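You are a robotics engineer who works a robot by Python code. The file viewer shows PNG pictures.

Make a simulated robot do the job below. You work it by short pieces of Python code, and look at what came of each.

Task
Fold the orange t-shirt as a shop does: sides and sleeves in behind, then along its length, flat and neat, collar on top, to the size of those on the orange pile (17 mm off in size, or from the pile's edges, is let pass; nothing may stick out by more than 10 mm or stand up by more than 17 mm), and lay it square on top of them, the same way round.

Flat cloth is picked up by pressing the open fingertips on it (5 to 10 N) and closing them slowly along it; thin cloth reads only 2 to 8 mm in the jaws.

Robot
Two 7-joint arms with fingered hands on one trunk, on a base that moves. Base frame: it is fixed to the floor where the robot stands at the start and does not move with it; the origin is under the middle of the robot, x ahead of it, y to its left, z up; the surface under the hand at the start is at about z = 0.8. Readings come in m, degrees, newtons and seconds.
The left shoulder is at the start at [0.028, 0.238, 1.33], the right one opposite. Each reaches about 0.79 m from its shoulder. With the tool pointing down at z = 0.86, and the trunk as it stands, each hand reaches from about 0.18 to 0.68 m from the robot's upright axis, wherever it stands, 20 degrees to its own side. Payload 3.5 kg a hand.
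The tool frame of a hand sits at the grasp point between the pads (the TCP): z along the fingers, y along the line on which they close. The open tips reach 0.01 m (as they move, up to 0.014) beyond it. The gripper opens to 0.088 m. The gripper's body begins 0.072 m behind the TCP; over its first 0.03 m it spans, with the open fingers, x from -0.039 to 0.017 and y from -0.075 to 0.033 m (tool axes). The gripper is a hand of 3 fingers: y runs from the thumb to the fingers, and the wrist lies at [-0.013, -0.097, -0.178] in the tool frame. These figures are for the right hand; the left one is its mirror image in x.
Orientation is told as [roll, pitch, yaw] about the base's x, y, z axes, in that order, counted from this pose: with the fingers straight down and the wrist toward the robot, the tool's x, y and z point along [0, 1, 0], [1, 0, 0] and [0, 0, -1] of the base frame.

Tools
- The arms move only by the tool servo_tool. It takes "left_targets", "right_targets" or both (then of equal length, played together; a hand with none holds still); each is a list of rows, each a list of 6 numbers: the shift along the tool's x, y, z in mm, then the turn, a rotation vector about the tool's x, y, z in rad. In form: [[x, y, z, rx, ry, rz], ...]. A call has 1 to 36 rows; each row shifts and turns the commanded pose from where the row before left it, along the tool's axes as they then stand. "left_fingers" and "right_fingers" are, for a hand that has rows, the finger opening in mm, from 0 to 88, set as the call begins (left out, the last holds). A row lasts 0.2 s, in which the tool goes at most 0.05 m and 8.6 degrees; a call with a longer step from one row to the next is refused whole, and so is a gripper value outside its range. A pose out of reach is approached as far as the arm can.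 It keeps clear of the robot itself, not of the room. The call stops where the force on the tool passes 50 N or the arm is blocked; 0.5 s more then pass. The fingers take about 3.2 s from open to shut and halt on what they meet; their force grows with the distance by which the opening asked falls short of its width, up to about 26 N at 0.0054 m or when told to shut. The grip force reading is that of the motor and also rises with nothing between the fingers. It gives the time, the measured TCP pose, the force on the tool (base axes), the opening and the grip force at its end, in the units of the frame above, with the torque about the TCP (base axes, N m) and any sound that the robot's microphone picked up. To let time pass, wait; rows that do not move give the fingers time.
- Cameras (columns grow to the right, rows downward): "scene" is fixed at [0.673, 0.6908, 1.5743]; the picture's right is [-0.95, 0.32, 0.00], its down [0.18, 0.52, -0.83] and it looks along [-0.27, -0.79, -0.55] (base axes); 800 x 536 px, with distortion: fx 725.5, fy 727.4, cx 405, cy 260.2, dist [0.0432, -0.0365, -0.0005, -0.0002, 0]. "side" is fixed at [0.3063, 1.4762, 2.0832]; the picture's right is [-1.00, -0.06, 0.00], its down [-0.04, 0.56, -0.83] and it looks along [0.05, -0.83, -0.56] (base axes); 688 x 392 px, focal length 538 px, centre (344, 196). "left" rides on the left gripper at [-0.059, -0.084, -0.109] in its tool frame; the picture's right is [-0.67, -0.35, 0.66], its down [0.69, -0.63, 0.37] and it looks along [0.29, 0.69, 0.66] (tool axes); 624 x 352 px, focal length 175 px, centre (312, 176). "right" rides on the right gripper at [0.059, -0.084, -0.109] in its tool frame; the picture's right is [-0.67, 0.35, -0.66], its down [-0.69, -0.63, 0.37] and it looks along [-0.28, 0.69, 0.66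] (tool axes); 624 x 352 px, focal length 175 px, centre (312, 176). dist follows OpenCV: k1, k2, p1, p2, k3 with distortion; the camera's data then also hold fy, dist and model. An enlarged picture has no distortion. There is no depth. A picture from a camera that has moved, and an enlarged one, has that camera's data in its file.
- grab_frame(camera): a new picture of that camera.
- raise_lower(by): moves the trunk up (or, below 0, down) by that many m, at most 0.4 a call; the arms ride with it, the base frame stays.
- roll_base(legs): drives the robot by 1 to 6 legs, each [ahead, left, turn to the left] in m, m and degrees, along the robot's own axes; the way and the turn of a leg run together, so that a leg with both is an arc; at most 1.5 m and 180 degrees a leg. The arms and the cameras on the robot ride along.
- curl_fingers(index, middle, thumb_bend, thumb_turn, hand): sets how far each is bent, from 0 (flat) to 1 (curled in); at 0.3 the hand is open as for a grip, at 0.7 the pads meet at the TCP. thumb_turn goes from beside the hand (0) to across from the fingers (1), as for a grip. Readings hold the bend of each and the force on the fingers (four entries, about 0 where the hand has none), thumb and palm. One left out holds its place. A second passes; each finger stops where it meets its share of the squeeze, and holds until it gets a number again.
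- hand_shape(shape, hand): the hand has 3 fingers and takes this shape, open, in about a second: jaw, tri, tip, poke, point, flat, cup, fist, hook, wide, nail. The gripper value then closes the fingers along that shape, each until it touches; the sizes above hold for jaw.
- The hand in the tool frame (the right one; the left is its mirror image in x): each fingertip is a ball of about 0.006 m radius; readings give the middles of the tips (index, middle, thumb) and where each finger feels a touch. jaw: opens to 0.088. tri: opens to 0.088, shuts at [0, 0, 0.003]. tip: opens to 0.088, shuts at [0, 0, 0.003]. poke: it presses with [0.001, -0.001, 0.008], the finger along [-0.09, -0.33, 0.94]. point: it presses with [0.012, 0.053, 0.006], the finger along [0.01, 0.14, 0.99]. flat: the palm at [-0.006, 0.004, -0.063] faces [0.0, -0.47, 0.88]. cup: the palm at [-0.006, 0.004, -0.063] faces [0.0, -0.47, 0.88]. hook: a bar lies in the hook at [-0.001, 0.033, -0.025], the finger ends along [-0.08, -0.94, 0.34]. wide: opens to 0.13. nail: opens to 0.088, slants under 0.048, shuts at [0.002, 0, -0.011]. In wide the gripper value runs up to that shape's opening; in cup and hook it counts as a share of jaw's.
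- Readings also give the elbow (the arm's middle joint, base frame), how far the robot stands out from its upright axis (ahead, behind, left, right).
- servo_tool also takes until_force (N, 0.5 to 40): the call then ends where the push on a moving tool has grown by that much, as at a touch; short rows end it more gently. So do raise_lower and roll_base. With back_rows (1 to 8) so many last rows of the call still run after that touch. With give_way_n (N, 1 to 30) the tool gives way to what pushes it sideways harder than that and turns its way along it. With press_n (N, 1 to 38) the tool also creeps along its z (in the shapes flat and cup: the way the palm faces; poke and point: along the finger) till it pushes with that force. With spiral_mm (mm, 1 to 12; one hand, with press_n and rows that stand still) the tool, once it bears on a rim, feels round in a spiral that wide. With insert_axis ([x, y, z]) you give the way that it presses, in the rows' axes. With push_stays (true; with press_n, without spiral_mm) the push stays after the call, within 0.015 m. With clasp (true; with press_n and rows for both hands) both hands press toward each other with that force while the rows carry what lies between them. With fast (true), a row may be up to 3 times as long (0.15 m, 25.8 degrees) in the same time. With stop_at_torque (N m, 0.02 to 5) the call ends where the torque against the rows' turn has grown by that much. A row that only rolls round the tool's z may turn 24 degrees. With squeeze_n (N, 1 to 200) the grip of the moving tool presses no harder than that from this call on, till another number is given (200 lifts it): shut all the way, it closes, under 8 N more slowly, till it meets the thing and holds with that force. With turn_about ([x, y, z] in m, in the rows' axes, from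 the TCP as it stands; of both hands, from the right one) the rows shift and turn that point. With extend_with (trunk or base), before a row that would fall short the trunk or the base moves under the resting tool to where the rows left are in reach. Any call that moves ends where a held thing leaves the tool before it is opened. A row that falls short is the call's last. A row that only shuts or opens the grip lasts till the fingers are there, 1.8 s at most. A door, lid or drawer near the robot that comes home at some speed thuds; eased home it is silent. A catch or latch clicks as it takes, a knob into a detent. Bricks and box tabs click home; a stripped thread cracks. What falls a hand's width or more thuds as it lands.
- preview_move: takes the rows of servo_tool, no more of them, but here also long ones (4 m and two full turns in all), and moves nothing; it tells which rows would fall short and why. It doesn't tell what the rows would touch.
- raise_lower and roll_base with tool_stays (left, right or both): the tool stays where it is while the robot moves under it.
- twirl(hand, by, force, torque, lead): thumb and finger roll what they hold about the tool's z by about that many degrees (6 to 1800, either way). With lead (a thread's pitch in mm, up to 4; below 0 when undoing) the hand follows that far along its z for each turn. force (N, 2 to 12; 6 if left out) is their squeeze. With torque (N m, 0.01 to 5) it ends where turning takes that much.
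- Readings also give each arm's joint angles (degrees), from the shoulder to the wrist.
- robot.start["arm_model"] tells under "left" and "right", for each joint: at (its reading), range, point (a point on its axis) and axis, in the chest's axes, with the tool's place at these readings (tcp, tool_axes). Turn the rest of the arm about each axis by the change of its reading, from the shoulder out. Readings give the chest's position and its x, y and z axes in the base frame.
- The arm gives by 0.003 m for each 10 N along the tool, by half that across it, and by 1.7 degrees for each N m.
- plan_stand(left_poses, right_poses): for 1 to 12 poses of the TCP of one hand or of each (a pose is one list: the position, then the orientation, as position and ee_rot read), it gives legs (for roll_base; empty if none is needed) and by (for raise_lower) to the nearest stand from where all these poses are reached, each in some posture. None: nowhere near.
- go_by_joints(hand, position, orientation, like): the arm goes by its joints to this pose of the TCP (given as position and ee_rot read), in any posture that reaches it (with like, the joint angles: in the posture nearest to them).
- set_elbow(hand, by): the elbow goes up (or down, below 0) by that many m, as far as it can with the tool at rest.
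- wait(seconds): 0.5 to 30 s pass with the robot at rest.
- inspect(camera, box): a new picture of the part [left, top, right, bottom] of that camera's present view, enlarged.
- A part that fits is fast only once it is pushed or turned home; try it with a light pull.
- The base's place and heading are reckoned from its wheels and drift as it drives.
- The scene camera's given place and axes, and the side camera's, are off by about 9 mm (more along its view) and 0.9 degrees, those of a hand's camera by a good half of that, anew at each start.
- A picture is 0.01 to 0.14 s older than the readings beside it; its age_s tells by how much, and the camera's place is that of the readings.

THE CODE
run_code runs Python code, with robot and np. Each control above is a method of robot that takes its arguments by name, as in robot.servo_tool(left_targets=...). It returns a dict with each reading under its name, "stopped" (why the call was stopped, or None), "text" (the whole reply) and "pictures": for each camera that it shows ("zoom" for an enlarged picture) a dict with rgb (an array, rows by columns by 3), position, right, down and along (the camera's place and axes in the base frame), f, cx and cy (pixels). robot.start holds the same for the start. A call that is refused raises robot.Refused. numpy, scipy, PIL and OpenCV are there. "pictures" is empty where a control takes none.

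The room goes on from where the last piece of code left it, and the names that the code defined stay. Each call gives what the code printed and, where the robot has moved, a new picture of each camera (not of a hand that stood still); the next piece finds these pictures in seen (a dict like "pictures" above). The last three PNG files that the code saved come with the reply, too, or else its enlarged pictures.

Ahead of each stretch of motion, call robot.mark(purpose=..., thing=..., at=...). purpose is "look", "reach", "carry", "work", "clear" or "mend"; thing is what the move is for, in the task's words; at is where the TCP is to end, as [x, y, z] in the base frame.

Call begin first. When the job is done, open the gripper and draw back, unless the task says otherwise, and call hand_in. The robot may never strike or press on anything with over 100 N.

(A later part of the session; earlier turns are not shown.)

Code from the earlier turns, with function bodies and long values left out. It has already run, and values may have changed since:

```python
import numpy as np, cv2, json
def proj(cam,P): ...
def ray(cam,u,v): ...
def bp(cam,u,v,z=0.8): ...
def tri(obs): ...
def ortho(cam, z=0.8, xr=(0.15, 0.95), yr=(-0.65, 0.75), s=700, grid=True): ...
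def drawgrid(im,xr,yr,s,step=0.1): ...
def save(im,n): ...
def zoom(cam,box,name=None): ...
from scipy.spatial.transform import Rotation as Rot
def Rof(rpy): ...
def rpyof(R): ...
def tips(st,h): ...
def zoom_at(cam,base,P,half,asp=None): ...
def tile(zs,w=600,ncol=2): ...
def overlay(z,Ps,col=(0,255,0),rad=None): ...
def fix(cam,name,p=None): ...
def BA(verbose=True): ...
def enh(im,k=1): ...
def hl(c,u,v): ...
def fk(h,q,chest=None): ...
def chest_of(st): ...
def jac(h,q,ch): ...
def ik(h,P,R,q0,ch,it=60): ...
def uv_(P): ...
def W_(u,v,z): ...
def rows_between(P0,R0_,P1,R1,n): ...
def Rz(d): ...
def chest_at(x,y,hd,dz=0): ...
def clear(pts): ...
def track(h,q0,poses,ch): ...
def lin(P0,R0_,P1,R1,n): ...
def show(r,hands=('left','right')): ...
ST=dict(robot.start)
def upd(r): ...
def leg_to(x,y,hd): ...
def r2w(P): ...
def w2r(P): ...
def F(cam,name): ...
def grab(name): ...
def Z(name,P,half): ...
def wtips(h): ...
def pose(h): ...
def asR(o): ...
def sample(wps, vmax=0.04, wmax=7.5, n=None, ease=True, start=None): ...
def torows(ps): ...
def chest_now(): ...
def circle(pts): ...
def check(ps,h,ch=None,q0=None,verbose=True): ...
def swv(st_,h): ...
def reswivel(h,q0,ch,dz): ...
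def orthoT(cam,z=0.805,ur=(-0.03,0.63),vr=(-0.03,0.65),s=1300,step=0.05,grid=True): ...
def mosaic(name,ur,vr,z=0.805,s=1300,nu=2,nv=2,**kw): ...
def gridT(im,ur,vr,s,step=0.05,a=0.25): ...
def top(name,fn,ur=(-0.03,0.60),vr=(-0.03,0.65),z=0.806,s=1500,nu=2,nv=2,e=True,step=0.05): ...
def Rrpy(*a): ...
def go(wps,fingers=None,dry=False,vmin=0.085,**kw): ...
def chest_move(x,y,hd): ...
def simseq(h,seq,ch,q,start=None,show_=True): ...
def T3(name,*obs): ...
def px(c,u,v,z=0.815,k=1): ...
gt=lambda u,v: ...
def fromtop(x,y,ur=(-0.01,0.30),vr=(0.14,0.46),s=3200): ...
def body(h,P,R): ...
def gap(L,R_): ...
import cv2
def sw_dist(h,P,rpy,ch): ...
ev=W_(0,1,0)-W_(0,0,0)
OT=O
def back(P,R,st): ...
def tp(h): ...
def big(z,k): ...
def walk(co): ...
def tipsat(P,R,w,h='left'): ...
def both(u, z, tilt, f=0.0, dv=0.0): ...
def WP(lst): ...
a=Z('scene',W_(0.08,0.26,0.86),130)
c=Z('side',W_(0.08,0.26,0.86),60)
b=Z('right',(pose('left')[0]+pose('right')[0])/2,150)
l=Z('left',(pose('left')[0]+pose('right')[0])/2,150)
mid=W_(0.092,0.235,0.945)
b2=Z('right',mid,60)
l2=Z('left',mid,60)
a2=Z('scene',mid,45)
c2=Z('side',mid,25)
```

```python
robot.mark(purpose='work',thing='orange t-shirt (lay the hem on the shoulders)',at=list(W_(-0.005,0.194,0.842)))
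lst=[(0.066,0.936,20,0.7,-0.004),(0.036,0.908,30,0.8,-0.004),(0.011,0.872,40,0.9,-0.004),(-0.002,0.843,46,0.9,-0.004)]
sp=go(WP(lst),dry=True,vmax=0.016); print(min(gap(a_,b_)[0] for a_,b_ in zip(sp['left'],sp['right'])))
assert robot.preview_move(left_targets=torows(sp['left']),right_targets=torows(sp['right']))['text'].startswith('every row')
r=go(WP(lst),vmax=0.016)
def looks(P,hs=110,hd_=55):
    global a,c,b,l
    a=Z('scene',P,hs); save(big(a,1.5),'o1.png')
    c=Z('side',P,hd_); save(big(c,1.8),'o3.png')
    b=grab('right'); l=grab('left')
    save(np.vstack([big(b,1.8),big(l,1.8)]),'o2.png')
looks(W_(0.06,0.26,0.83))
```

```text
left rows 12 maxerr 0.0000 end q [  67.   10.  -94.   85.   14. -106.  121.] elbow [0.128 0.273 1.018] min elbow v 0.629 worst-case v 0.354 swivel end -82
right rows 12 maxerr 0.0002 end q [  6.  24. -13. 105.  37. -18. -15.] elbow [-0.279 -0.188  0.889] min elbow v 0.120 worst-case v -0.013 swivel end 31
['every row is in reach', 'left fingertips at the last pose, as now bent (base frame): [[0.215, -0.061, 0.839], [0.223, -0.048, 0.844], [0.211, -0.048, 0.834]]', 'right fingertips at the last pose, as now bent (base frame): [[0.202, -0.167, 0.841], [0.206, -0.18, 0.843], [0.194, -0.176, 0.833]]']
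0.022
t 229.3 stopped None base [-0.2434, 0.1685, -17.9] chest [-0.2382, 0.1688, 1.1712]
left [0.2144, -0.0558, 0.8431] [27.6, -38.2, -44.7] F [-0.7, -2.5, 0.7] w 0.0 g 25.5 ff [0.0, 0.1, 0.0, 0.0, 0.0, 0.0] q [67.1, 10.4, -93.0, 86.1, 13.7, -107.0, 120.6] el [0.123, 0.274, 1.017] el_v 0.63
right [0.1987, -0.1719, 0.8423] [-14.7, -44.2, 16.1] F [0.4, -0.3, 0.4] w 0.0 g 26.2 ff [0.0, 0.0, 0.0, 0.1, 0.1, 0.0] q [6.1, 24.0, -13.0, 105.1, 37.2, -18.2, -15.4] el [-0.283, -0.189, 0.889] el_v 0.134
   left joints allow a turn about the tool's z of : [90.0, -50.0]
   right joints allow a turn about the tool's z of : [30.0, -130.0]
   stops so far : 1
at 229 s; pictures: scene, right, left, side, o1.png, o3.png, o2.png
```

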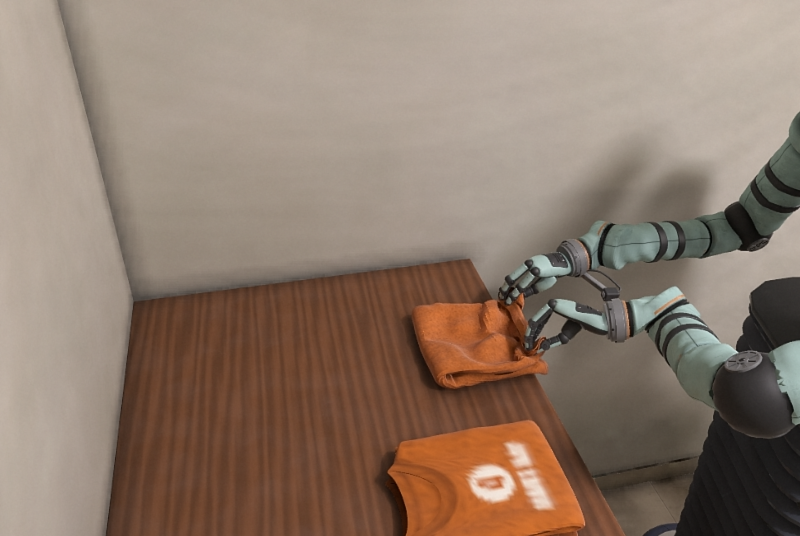

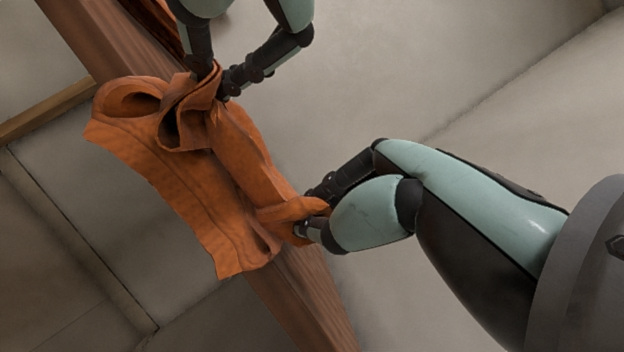

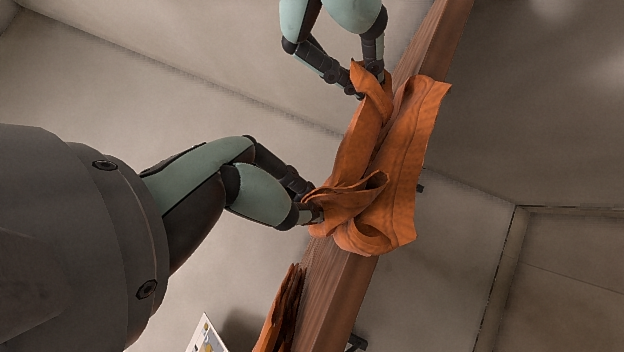

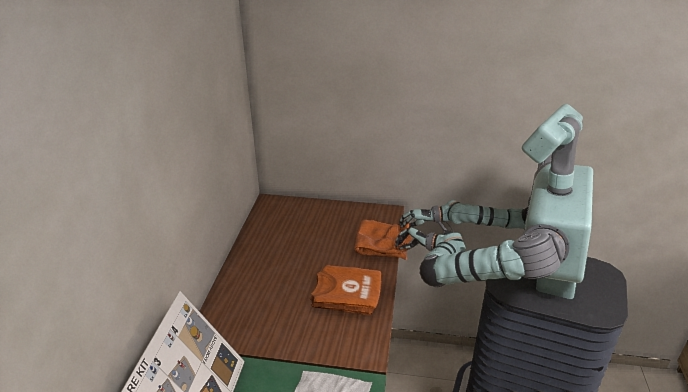

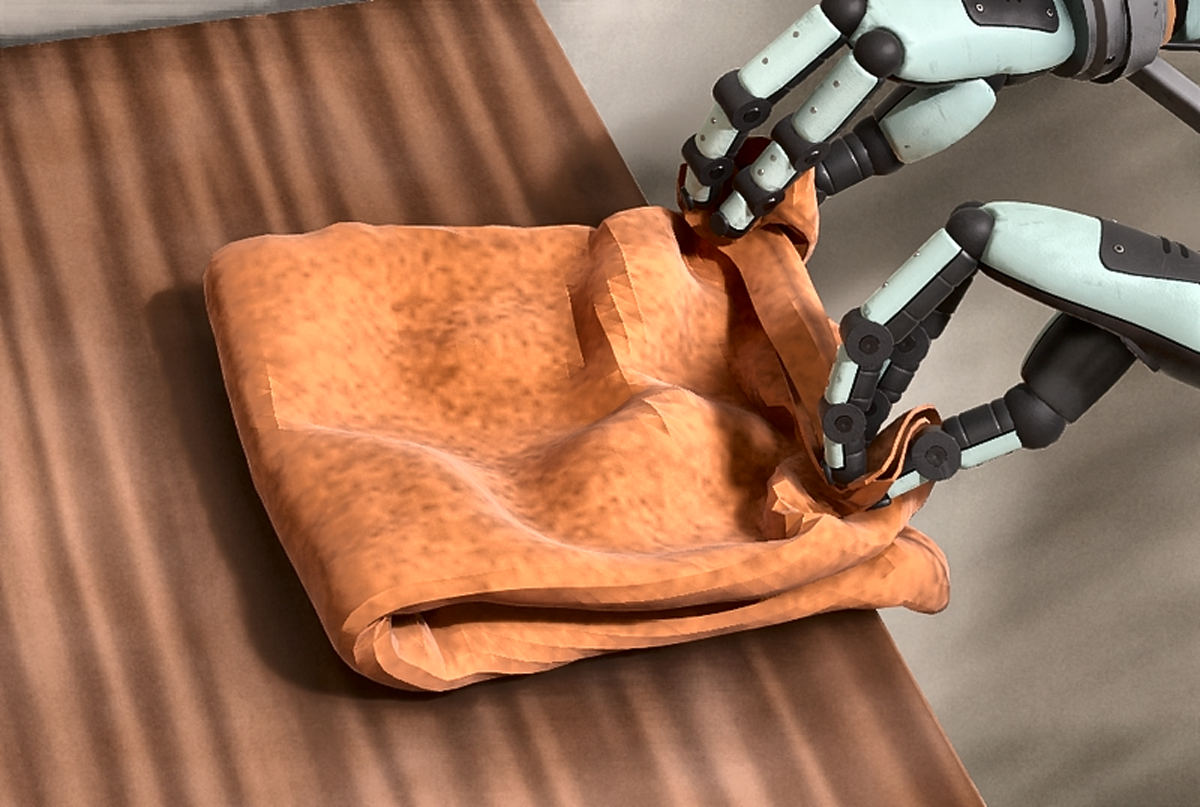

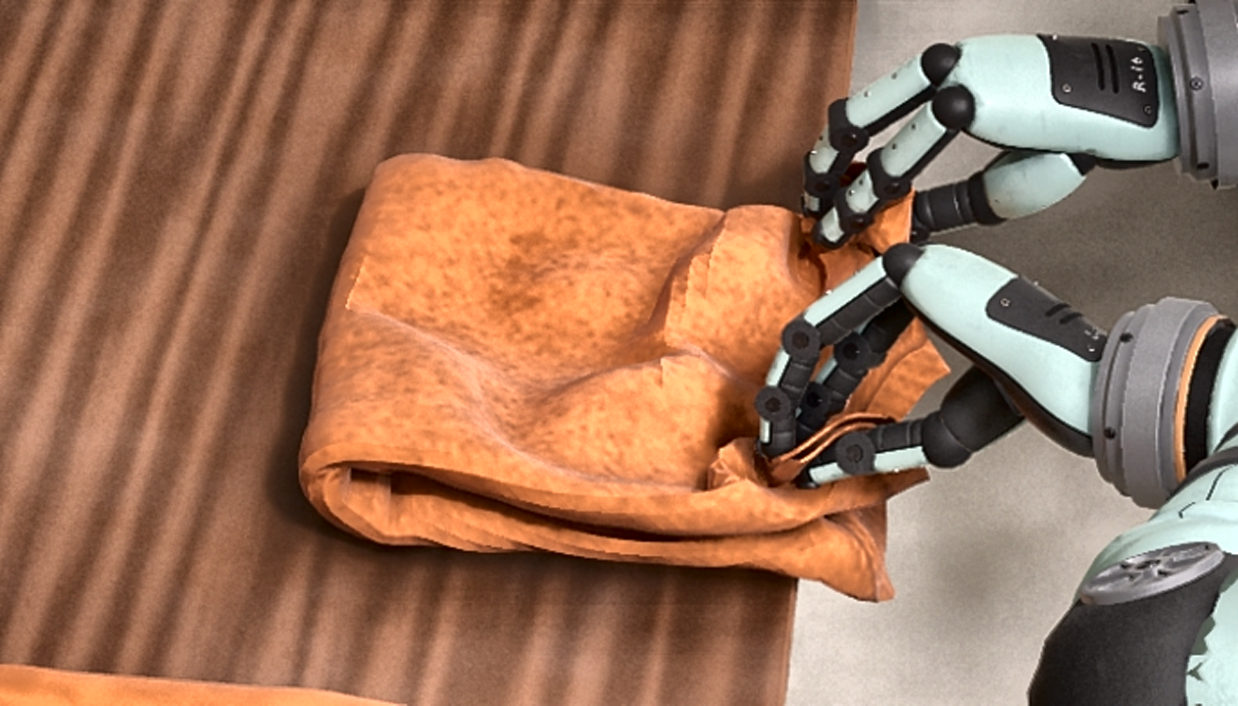

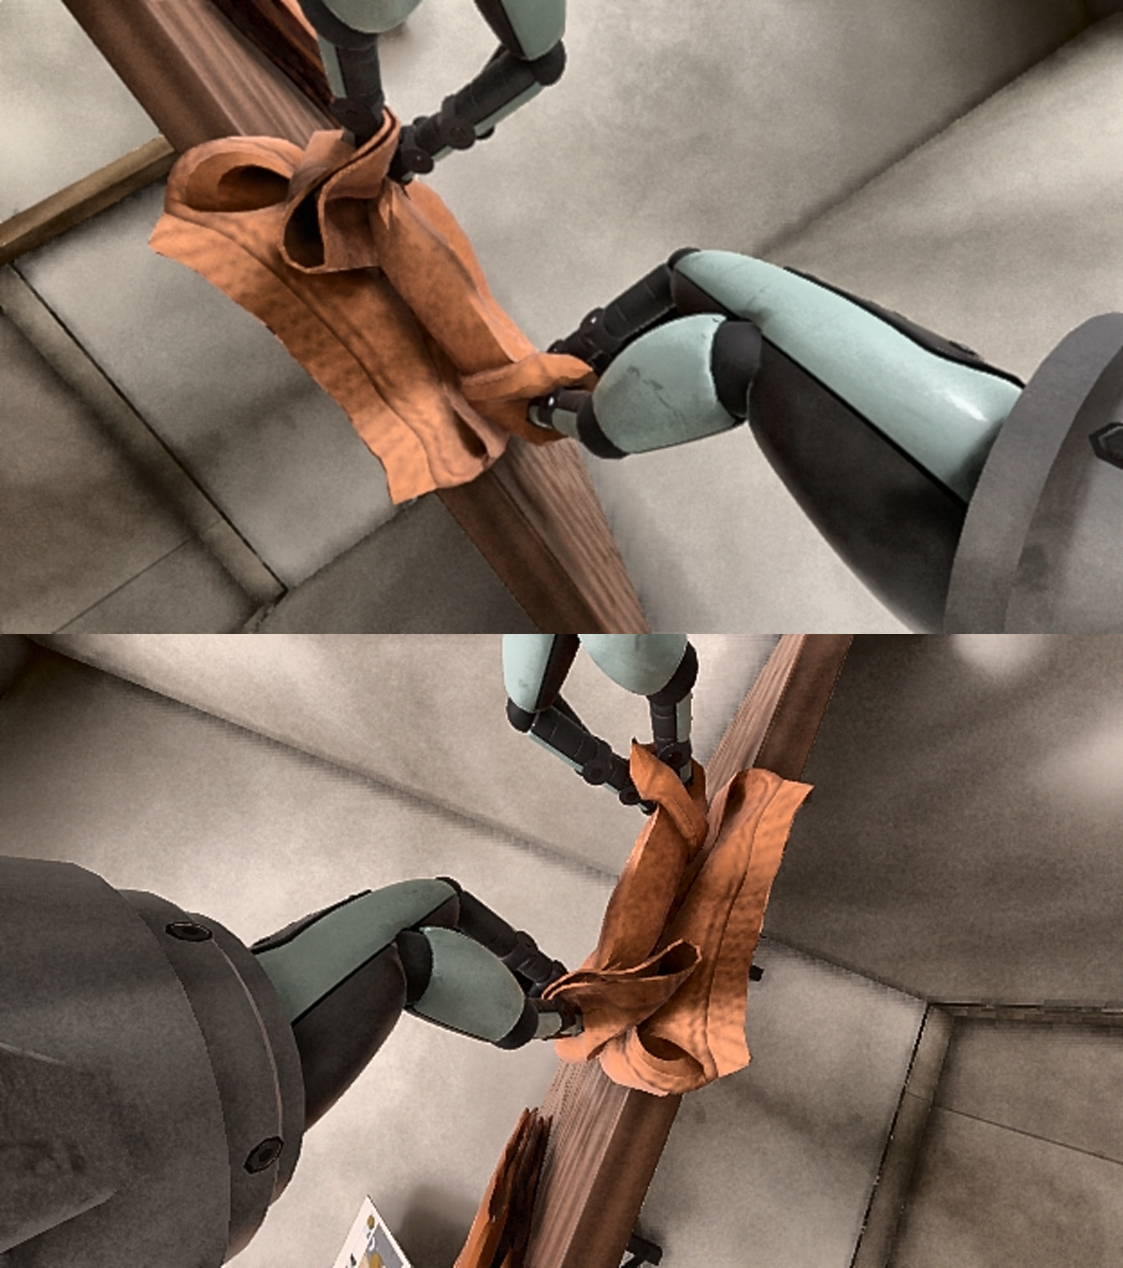

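```python
robot.mark(purpose='clear',thing='orange t-shirt (hem)',at=list(W_(-0.07,0.194,0.84)))
lst=[(-0.002,0.844,46,0.9,-0.004),(-0.002,0.846,46,0.9,-0.004),(-0.002,0.848,46,0.9,-0.004),(-0.003,0.849,46,0.9,-0.004),(-0.006,0.849,46,0.9,-0.004),(-0.012,0.848,46,0.9,-0.004),(-0.021,0.847,46,0.9,-0.004),(-0.032,0.846,46,0.9,-0.004),(-0.045,0.845,46,0.9,-0.004),(-0.058,0.844,46,0.9,-0.004),(-0.067,0.843,46,0.9,-0.004),(-0.070,0.843,46,0.9,-0.004)]
w_=WP(lst); pl=[pose('left')]+w_['left']; pr=[pose('right')]+w_['right']
o_=check(pr,'right'); check(pl,'left')
assert min(uv_(x[2][3])[1] for x in o_)>0.1
pv=robot.preview_move(left_targets=torows(pl),right_targets=torows(pr)); print(pv['text'][:200]); assert pv['text'].startswith('every row')
r=upd(robot.servo_tool(left_targets=torows(pl),right_targets=torows(pr),left_fingers=36,right_fingers=36)); show(r)
looks(W_(0.05,0.26,0.83))
```

```text
right rows 12 maxerr 0.0002 end q [ -6.  27. -12. 115.  37. -16. -16.] elbow [-0.347 -0.183  0.897] min elbow v 0.134 worst-case v -0.012 swivel end 35
left rows 12 maxerr 0.0002 end q [  60.    7.  -92.   92.   13. -119.  122.] elbow [0.1   0.274 0.984] min elbow v 0.628 worst-case v 0.354 swivel end -70
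every row is in reach
left fingertips at the last pose, as now bent (base frame): [[0.148, -0.055, 0.839], [0.156, -0.042, 0.844], [0.144, -0.043, 0.834]]
right fingertips at the last pose, as now ben
t 232.2 stopped None base [-0.2434, 0.1685, -17.9] chest [-0.2389, 0.1688, 1.1715]
left [0.1472, -0.0493, 0.8426] [27.3, -38.7, -44.6] F [1.6, -3.1, 0.3] w 0.0361 g 0.0 ff [0.1, 0.0, 0.0, 0.0, 0.0, 0.0] q [60.5, 6.9, -92.7, 92.6, 13.4, -119.8, 122.4] el [0.098, 0.273, 0.986] el_v 0.627
right [0.1306, -0.1656, 0.8438] [-15.2, -43.9, 16.4] F [0.9, 0.2, 1.8] w 0.0372 g 0.1 ff [0.0, 0.1, 0.0, 0.0, 0.0, 0.0] q [-5.9, 26.9, -12.0, 116.2, 36.0, -17.0, -15.3] el [-0.351, -0.184, 0.898] el_v 0.133
   left joints allow a turn about the tool's z of : [100.0, -40.0]
   right joints allow a turn about the tool's z of : [30.0, -120.0]
   stops so far : 1
at 233 s; pictures: scene, right, left, side, o1.png, o3.png, o2.png
```

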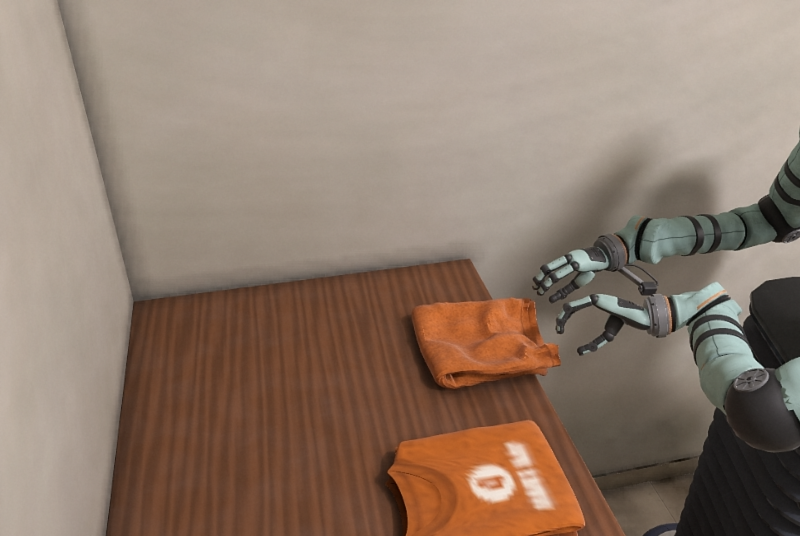

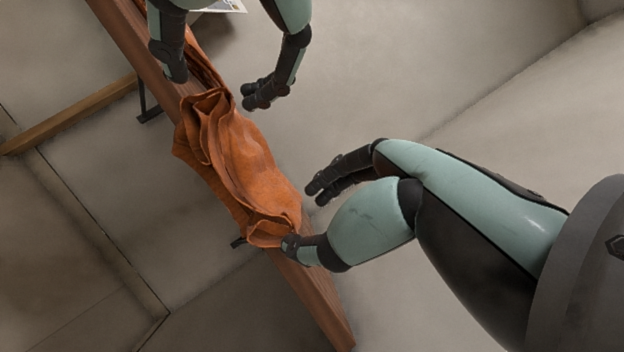

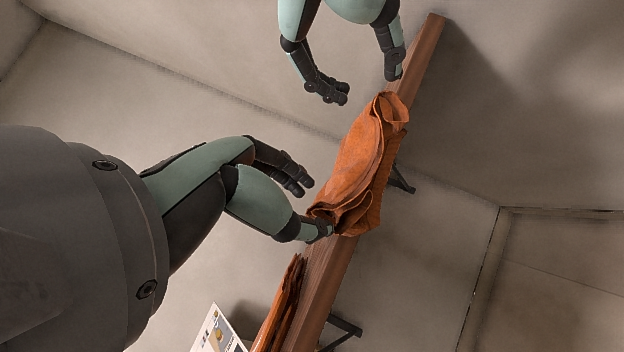

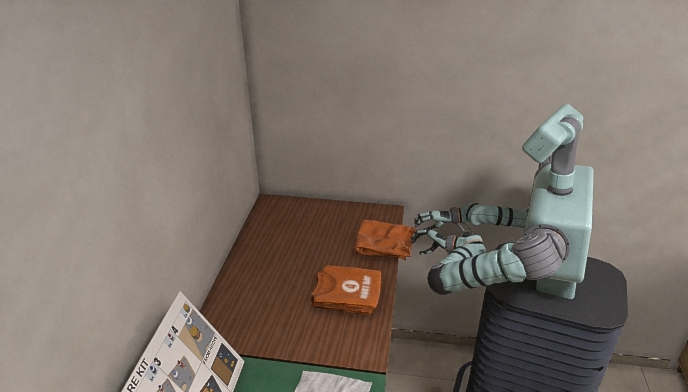

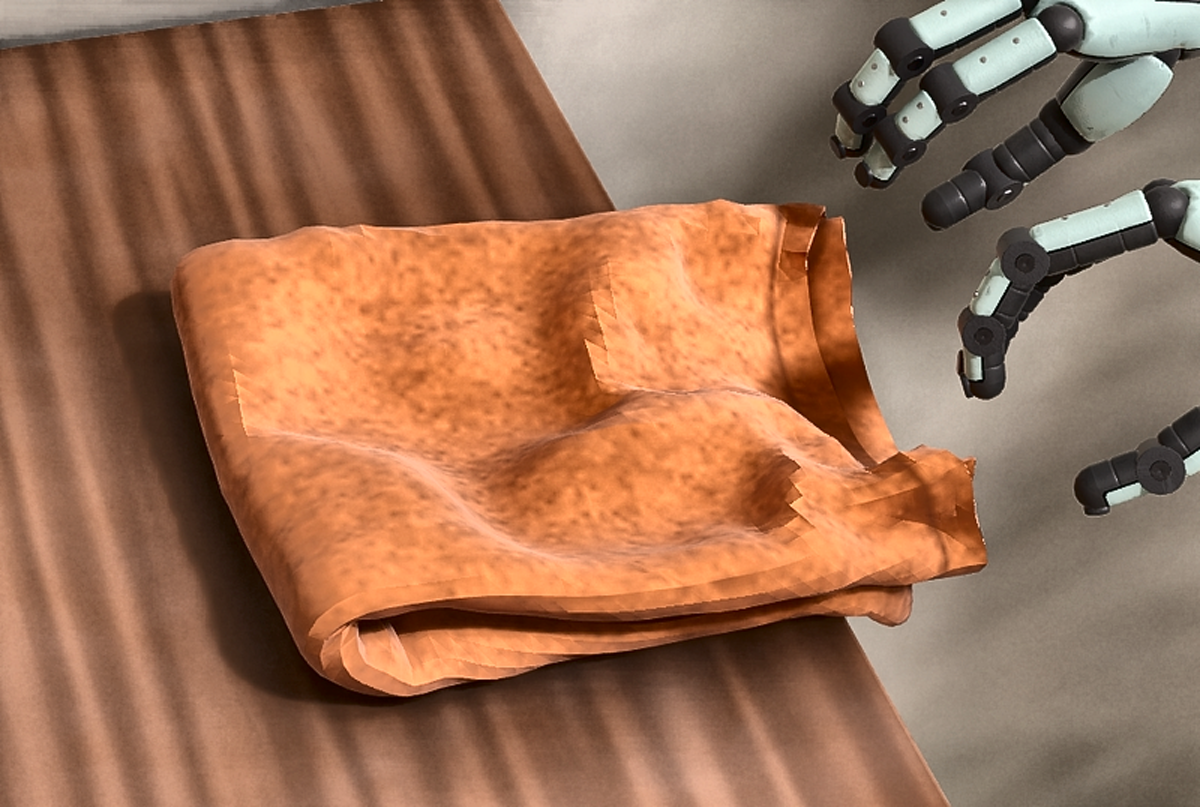

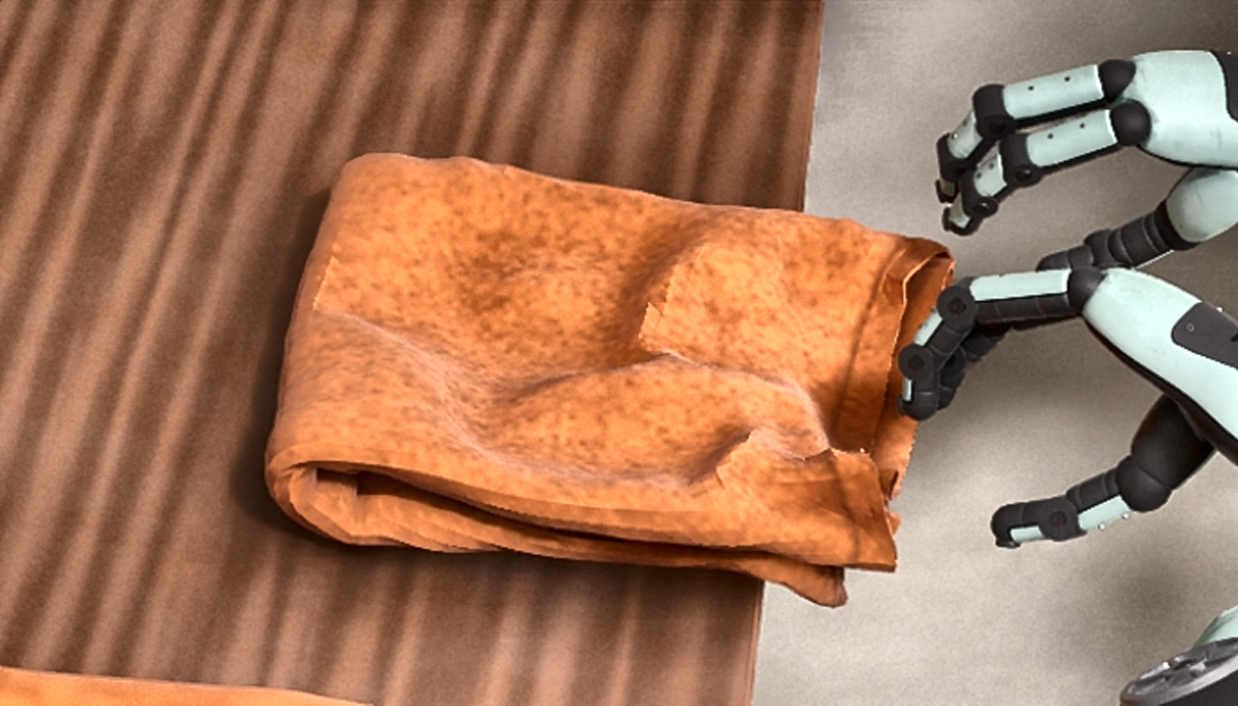

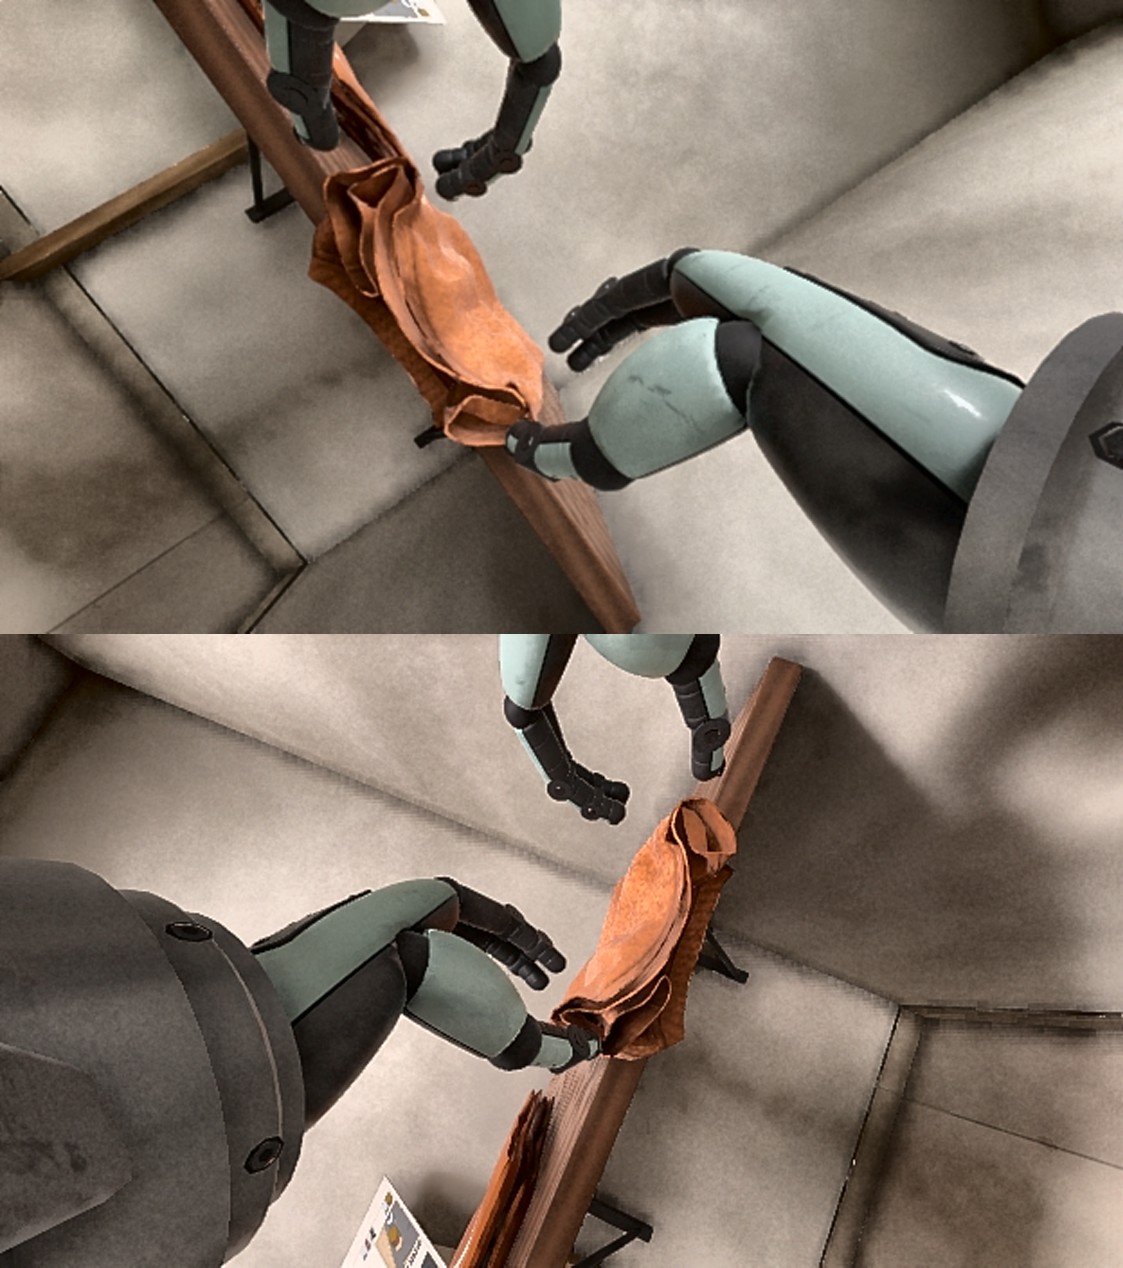

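```python
mid=W_(-0.04,0.255,0.81)
b=Z('right',mid,150); l=Z('left',mid,150)
print(b['rgb'].shape)
save(big(b,2.2),'o1.png'); save(big(l,2.2),'o2.png')
ims=[top(n,None,ur=(-0.08,0.2),vr=(0.12,0.38),z=0.82,s=2800,step=0.02) for n in ('scene','side')]
save(np.hstack(ims),'o3.png')
```

```text
(352, 624, 3)
at 233 s; pictures: o1.png, o2.png, o3.png
```

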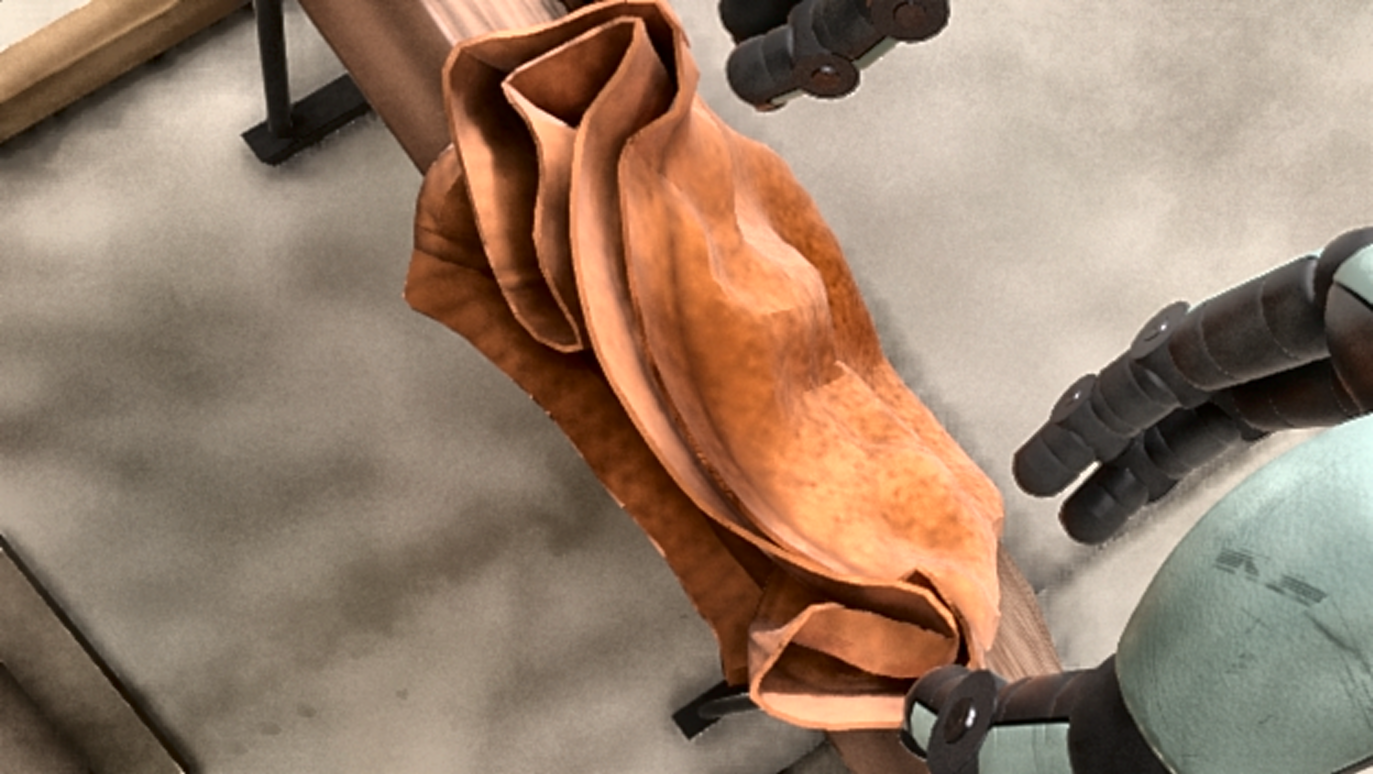

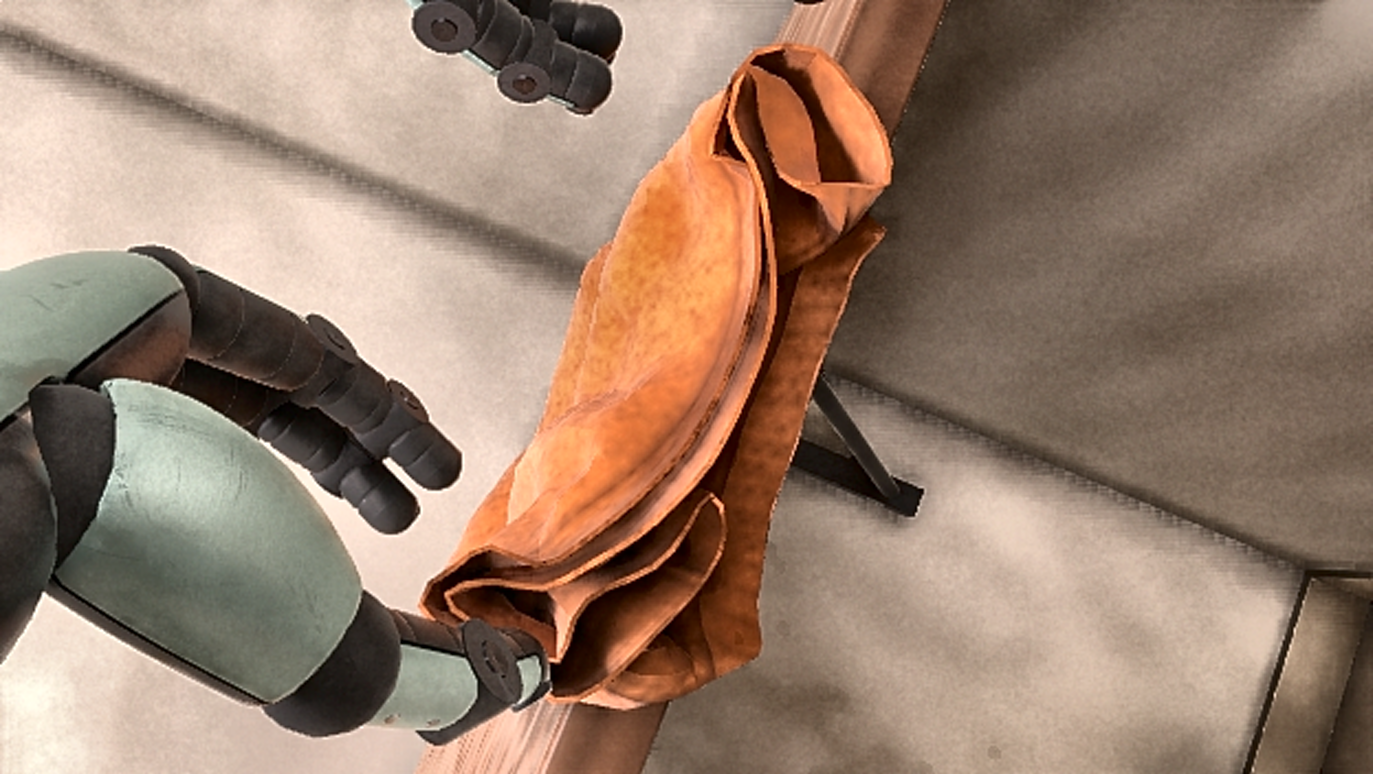

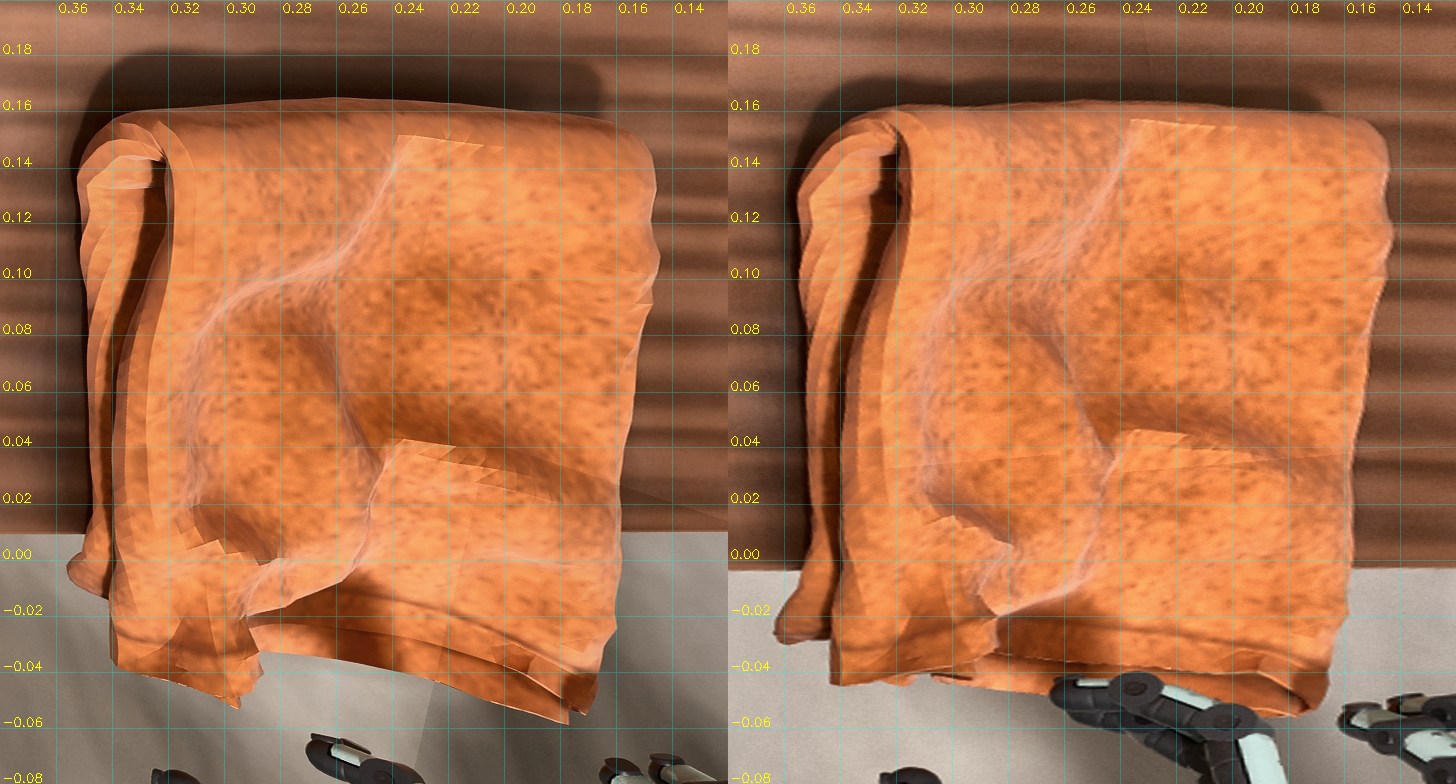

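```python
k_=2.2
for nm,p1,p2 in (('L neck',(406,296),(757,655)),('R neck',(728,680),(884,232)),('L hem top',(655,8),(428,600)),('L hem bottom',(455,47),(555,698)),('L flap end',(575,347),(712,497)),('L inner corner',(507,82),(558,660)),
                 ('R flap end',(757,697),(887,182)),('R inner',(815,606),(818,188)),('R top',(918,572),(716,152)),('R outer',(957,640),(748,58)),('L shoulder roll',(440,160),(615,702)),('hump',(838,362),(550,425))):
    T3(nm,(b,p1[0],p1[1],k_),(l,p2[0],p2[1],k_))
T3('hump2',(b,838,362,k_),(a,605,388,1.5),(c,648,345,1.8))
T3('loop top',(a,243,433,1.5),(c,316,305,1.8))
T3('L hem corner',(a,985,570,1.5),(c,895,569,1.8))
T3('L shoulder',(a,897,624,1.5),(c,835,604,1.8))
```

```text
L neck [-0.027  0.303] z 0.7704 [0.001 0.001]
R neck [-0.041  0.203] z 0.7833 [0.001 0.001]
L hem top [-0.034  0.323] z 0.8452 [0.001 0.001]
L hem bottom [-0.044  0.329] z 0.8117 [0.001 0.001]
L flap end [-0.036  0.275] z 0.7951 [0. 0.]
L inner corner [-0.038  0.322] z 0.8139 [0.001 0.001]
R flap end [-0.053  0.199] z 0.7908 [0.001 0.001]
R inner [-0.052  0.207] z 0.8062 [0.003 0.003]
R top [-0.039  0.199] z 0.8257 [0.001 0.001]
R outer [-0.06   0.189] z 0.8286 [0. 0.]
L shoulder roll [-0.019  0.327] z 0.7916 [0.002 0.002]
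hump [0.072 0.255] z 0.8277 [0.003 0.003]
hump2 [0.044 0.25 ] z 0.8282 [0.001 0.002 0.002]
loop top [0.155 0.246] z 0.8288 [0.001 0.001]
L hem corner [-0.045  0.327] z 0.8066 [0.001 0.001]
L shoulder [-0.026  0.314] z 0.7786 [0.001 0.001]
at 233 s; pictures: none, as the robot has not moved
```

```python
PSI={'left':-22,'right':10}
def OG(h,tilt): return Rot.from_rotvec(-ev*np.radians(tilt-50)).as_matrix()@Rz(PSI[h])@OT(0,50)
def WG(lst):
    # rows: (uL,vL,zL,uR,vR,zR,tilt)
    return {'left':[(W_(*x[0:3]),OG('left',x[6])) for x in lst],'right':[(W_(*x[3:6]),OG('right',x[6])) for x in lst]}
app=[(-0.072,0.312,0.826,-0.082,0.195,0.822,52),(-0.050,0.313,0.816,-0.062,0.196,0.808,54),(-0.024,0.313,0.816,-0.038,0.196,0.808,54)]
for h in ('left','right'): print(h,tipsat(*WG(app)[h][-1],58,h),tipsat(*WG(app)[h][0],58,h))
sp=go(WG(app),dry=True,vmax=0.015); print([gap(a_,b_)[0] for a_,b_ in zip(sp['left'],sp['right'])])
rel=[(-0.028,0.313,0.826,-0.042,0.196,0.820,54),(0.02,0.313,0.89,0.015,0.195,0.89,38),(0.10,0.313,0.97,0.10,0.194,0.97,15),(-0.017,0.313,0.835,-0.015,0.194,0.83,50),(-0.07,0.313,0.83,-0.07,0.194,0.83,50),(-0.07,0.313,0.785,-0.07,0.194,0.79,54),(0,0.313,0.81,0,0.194,0.81,50)]
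for h in ('left','right'): simseq(h,WG(app+rel)[h],chest_now(),ST[h+'_joint angles'])
```

```text
left [[-0.0043, 0.2989, 0.842], [0.0013, 0.3118, 0.8421], [-0.0411, 0.3207, 0.7863]] [[-0.0514, 0.2979, 0.8513], [-0.0458, 0.3108, 0.8512], [-0.0901, 0.3197, 0.7969]]
right [[-0.0158, 0.2053, 0.8342], [-0.013, 0.1916, 0.834], [-0.0562, 0.1924, 0.7782]] [[-0.0589, 0.2043, 0.8474], [-0.0561, 0.1906, 0.8472], [-0.1013, 0.1914, 0.7929]]
left rows 9 maxerr 0.0002 end q [  60.    9.  -99.   81.   -5. -107.  148.] elbow [0.103 0.289 0.981] min elbow v 0.630 worst-case v 0.358 swivel end -80
right rows 9 maxerr 0.0001 end q [  3.  32. -24.  97.  38.  12. -16.] elbow [-0.307 -0.217  0.906] min elbow v 0.102 worst-case v -0.011 swivel end 47
['every row is in reach', 'left fingertips at the last pose, as now bent (base frame): [[0.203, -0.064, 0.834], [0.209, -0.051, 0.834], [0.18, -0.045, 0.794]]', 'right fingertips at the last pose, as now bent (base frame): [[0.183, -0.16, 0.825], [0.184, -0.174, 0.826], [0.153, -0.168, 0.787]]']
[0.023, 0.024, 0.026, 0.028, 0.03, 0.03, 0.031, 0.031, 0.031, 0.031]
   l [-0.072  0.312] 0.826 [  1. -52. -28.] q [  56.    9.  -97.   89.   -4. -114.  145.] err 0.0000 lim 27 el(u,v,z) [-0.156  0.647] 0.97 minv 0.634 sw -71
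   l [-0.05   0.313] 0.816 [  3. -54. -29.] q [  57.    9.  -99.   83.   -6. -111.  147.] err 0.0000 lim 25 el(u,v,z) [-0.152  0.644] 0.97 minv 0.644 sw -75
   l [-0.024  0.313] 0.816 [  3. -54. -29.] q [  60.    9.  -99.   81.   -5. -107.  148.] err 0.0000 lim 24 el(u,v,z) [-0.143  0.643] 0.98 minv 0.643 sw -80
   l [-0.028  0.313] 0.826 [  3. -54. -29.] q [  60.   10.  -98.   83.   -4. -108.  147.] err 0.0000 lim 25 el(u,v,z) [-0.14   0.646] 0.98 minv 0.645 sw -79
   l [0.02  0.313] 0.89 [ -6. -39. -23.] q [ 70.  20. -87.  96.  15. -97. 136.] err 0.0000 lim 29 el(u,v,z) [-0.093  0.67 ] 1.05 minv 0.655 sw -83
   l [0.1   0.313] 0.97 [-13. -17. -20.] q [ 85.  29. -77.  87.  50. -74. 114.] err 0.0001 lim 40 el(u,v,z) [-0.062  0.682] 1.14 minv 0.676 sw -89
   l [-0.017  0.313] 0.835 [  0. -50. -27.] q [  62.   12.  -96.   87.   -1. -106.  145.] err 0.0001 lim 27 el(u,v,z) [-0.129  0.651] 1.00 minv 0.651 sw -80
   l [-0.07   0.313] 0.83 [  0. -50. -27.] q [  57.   10.  -97.   91.   -2. -114.  144.] err 0.0000 lim 28 el(u,v,z) [-0.151  0.65 ] 0.97 minv 0.650 sw -71
   l [-0.07   0.313] 0.785 [  3. -54. -29.] q [  54.    5. -102.   78.   -8. -112.  150.] err 0.0000 lim 22 el(u,v,z) [-0.172  0.636] 0.95 minv 0.636 sw -73
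   l [0.    0.313] 0.81 [  0. -50. -27.] q [  62.   11.  -99.   79.   -2. -101.  148.] err 0.0000 lim 22 el(u,v,z) [-0.132  0.643] 0.99 minv 0.639 sw -84
   r [-0.082  0.195] 0.822 [ -1. -52.   5.] q [ -6.  34. -20. 108.  40.   6. -17.] err 0.0001 lim 32 el(u,v,z) [-0.555  0.105] 0.91 minv 0.105 sw 48
   r [-0.062  0.196] 0.808 [ -1. -54.   6.] q [ -1.  34. -23. 101.  38.  13. -17.] err 0.0000 lim 40 el(u,v,z) [-0.531  0.102] 0.91 minv 0.102 sw 49
   r [-0.038  0.196] 0.808 [ -1. -54.   6.] q [  3.  33. -24.  97.  38.  12. -17.] err 0.0000 lim 45 el(u,v,z) [-0.508  0.103] 0.91 minv 0.102 sw 47
   r [-0.042  0.196] 0.82 [ -1. -54.   6.] q [  2.  32. -22. 100.  39.   9. -17.] err 0.0001 lim 44 el(u,v,z) [-0.515  0.104] 0.91 minv 0.103 sw 46
   r [0.015 0.195] 0.89 [  3. -38.   3.] q [ 13.  20.  -5. 109.  45. -43.   2.] err 0.0001 lim 35 el(u,v,z) [-0.441  0.145] 0.89 minv 0.117 sw 24
   r [0.1   0.194] 0.97 [  6. -15.   2.] q [ 45.  22.  -4.  91.  58. -86.  28.] err 0.0001 lim 37 el(u,v,z) [-0.284  0.13 ] 0.97 minv 0.130 sw 23
   r [-0.015  0.194] 0.83 [  0. -50.   5.] q [  5.  29. -18. 100.  49.  -3. -21.] err 0.0001 lim 39 el(u,v,z) [-0.492  0.115] 0.90 minv 0.115 sw 39
   r [-0.07   0.194] 0.83 [  0. -50.   5.] q [ -4.  32. -17. 109.  48.  -1. -22.] err 0.0000 lim 35 el(u,v,z) [-0.546  0.112] 0.91 minv 0.112 sw 44
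   r [-0.07   0.194] 0.79 [ -1. -54.   6.] q [  0.  37. -28.  98.  43.  20. -24.] err 0.0000 lim 40 el(u,v,z) [-0.528  0.089] 0.92 minv 0.089 sw 55
   r [0.    0.194] 0.81 [  0. -50.   5.] q [  9.  30. -22.  94.  50.   3. -23.] err 0.0000 lim 47 el(u,v,z) [-0.473  0.107] 0.90 minv 0.094 sw 43
at 233 s; pictures: scene, side
```

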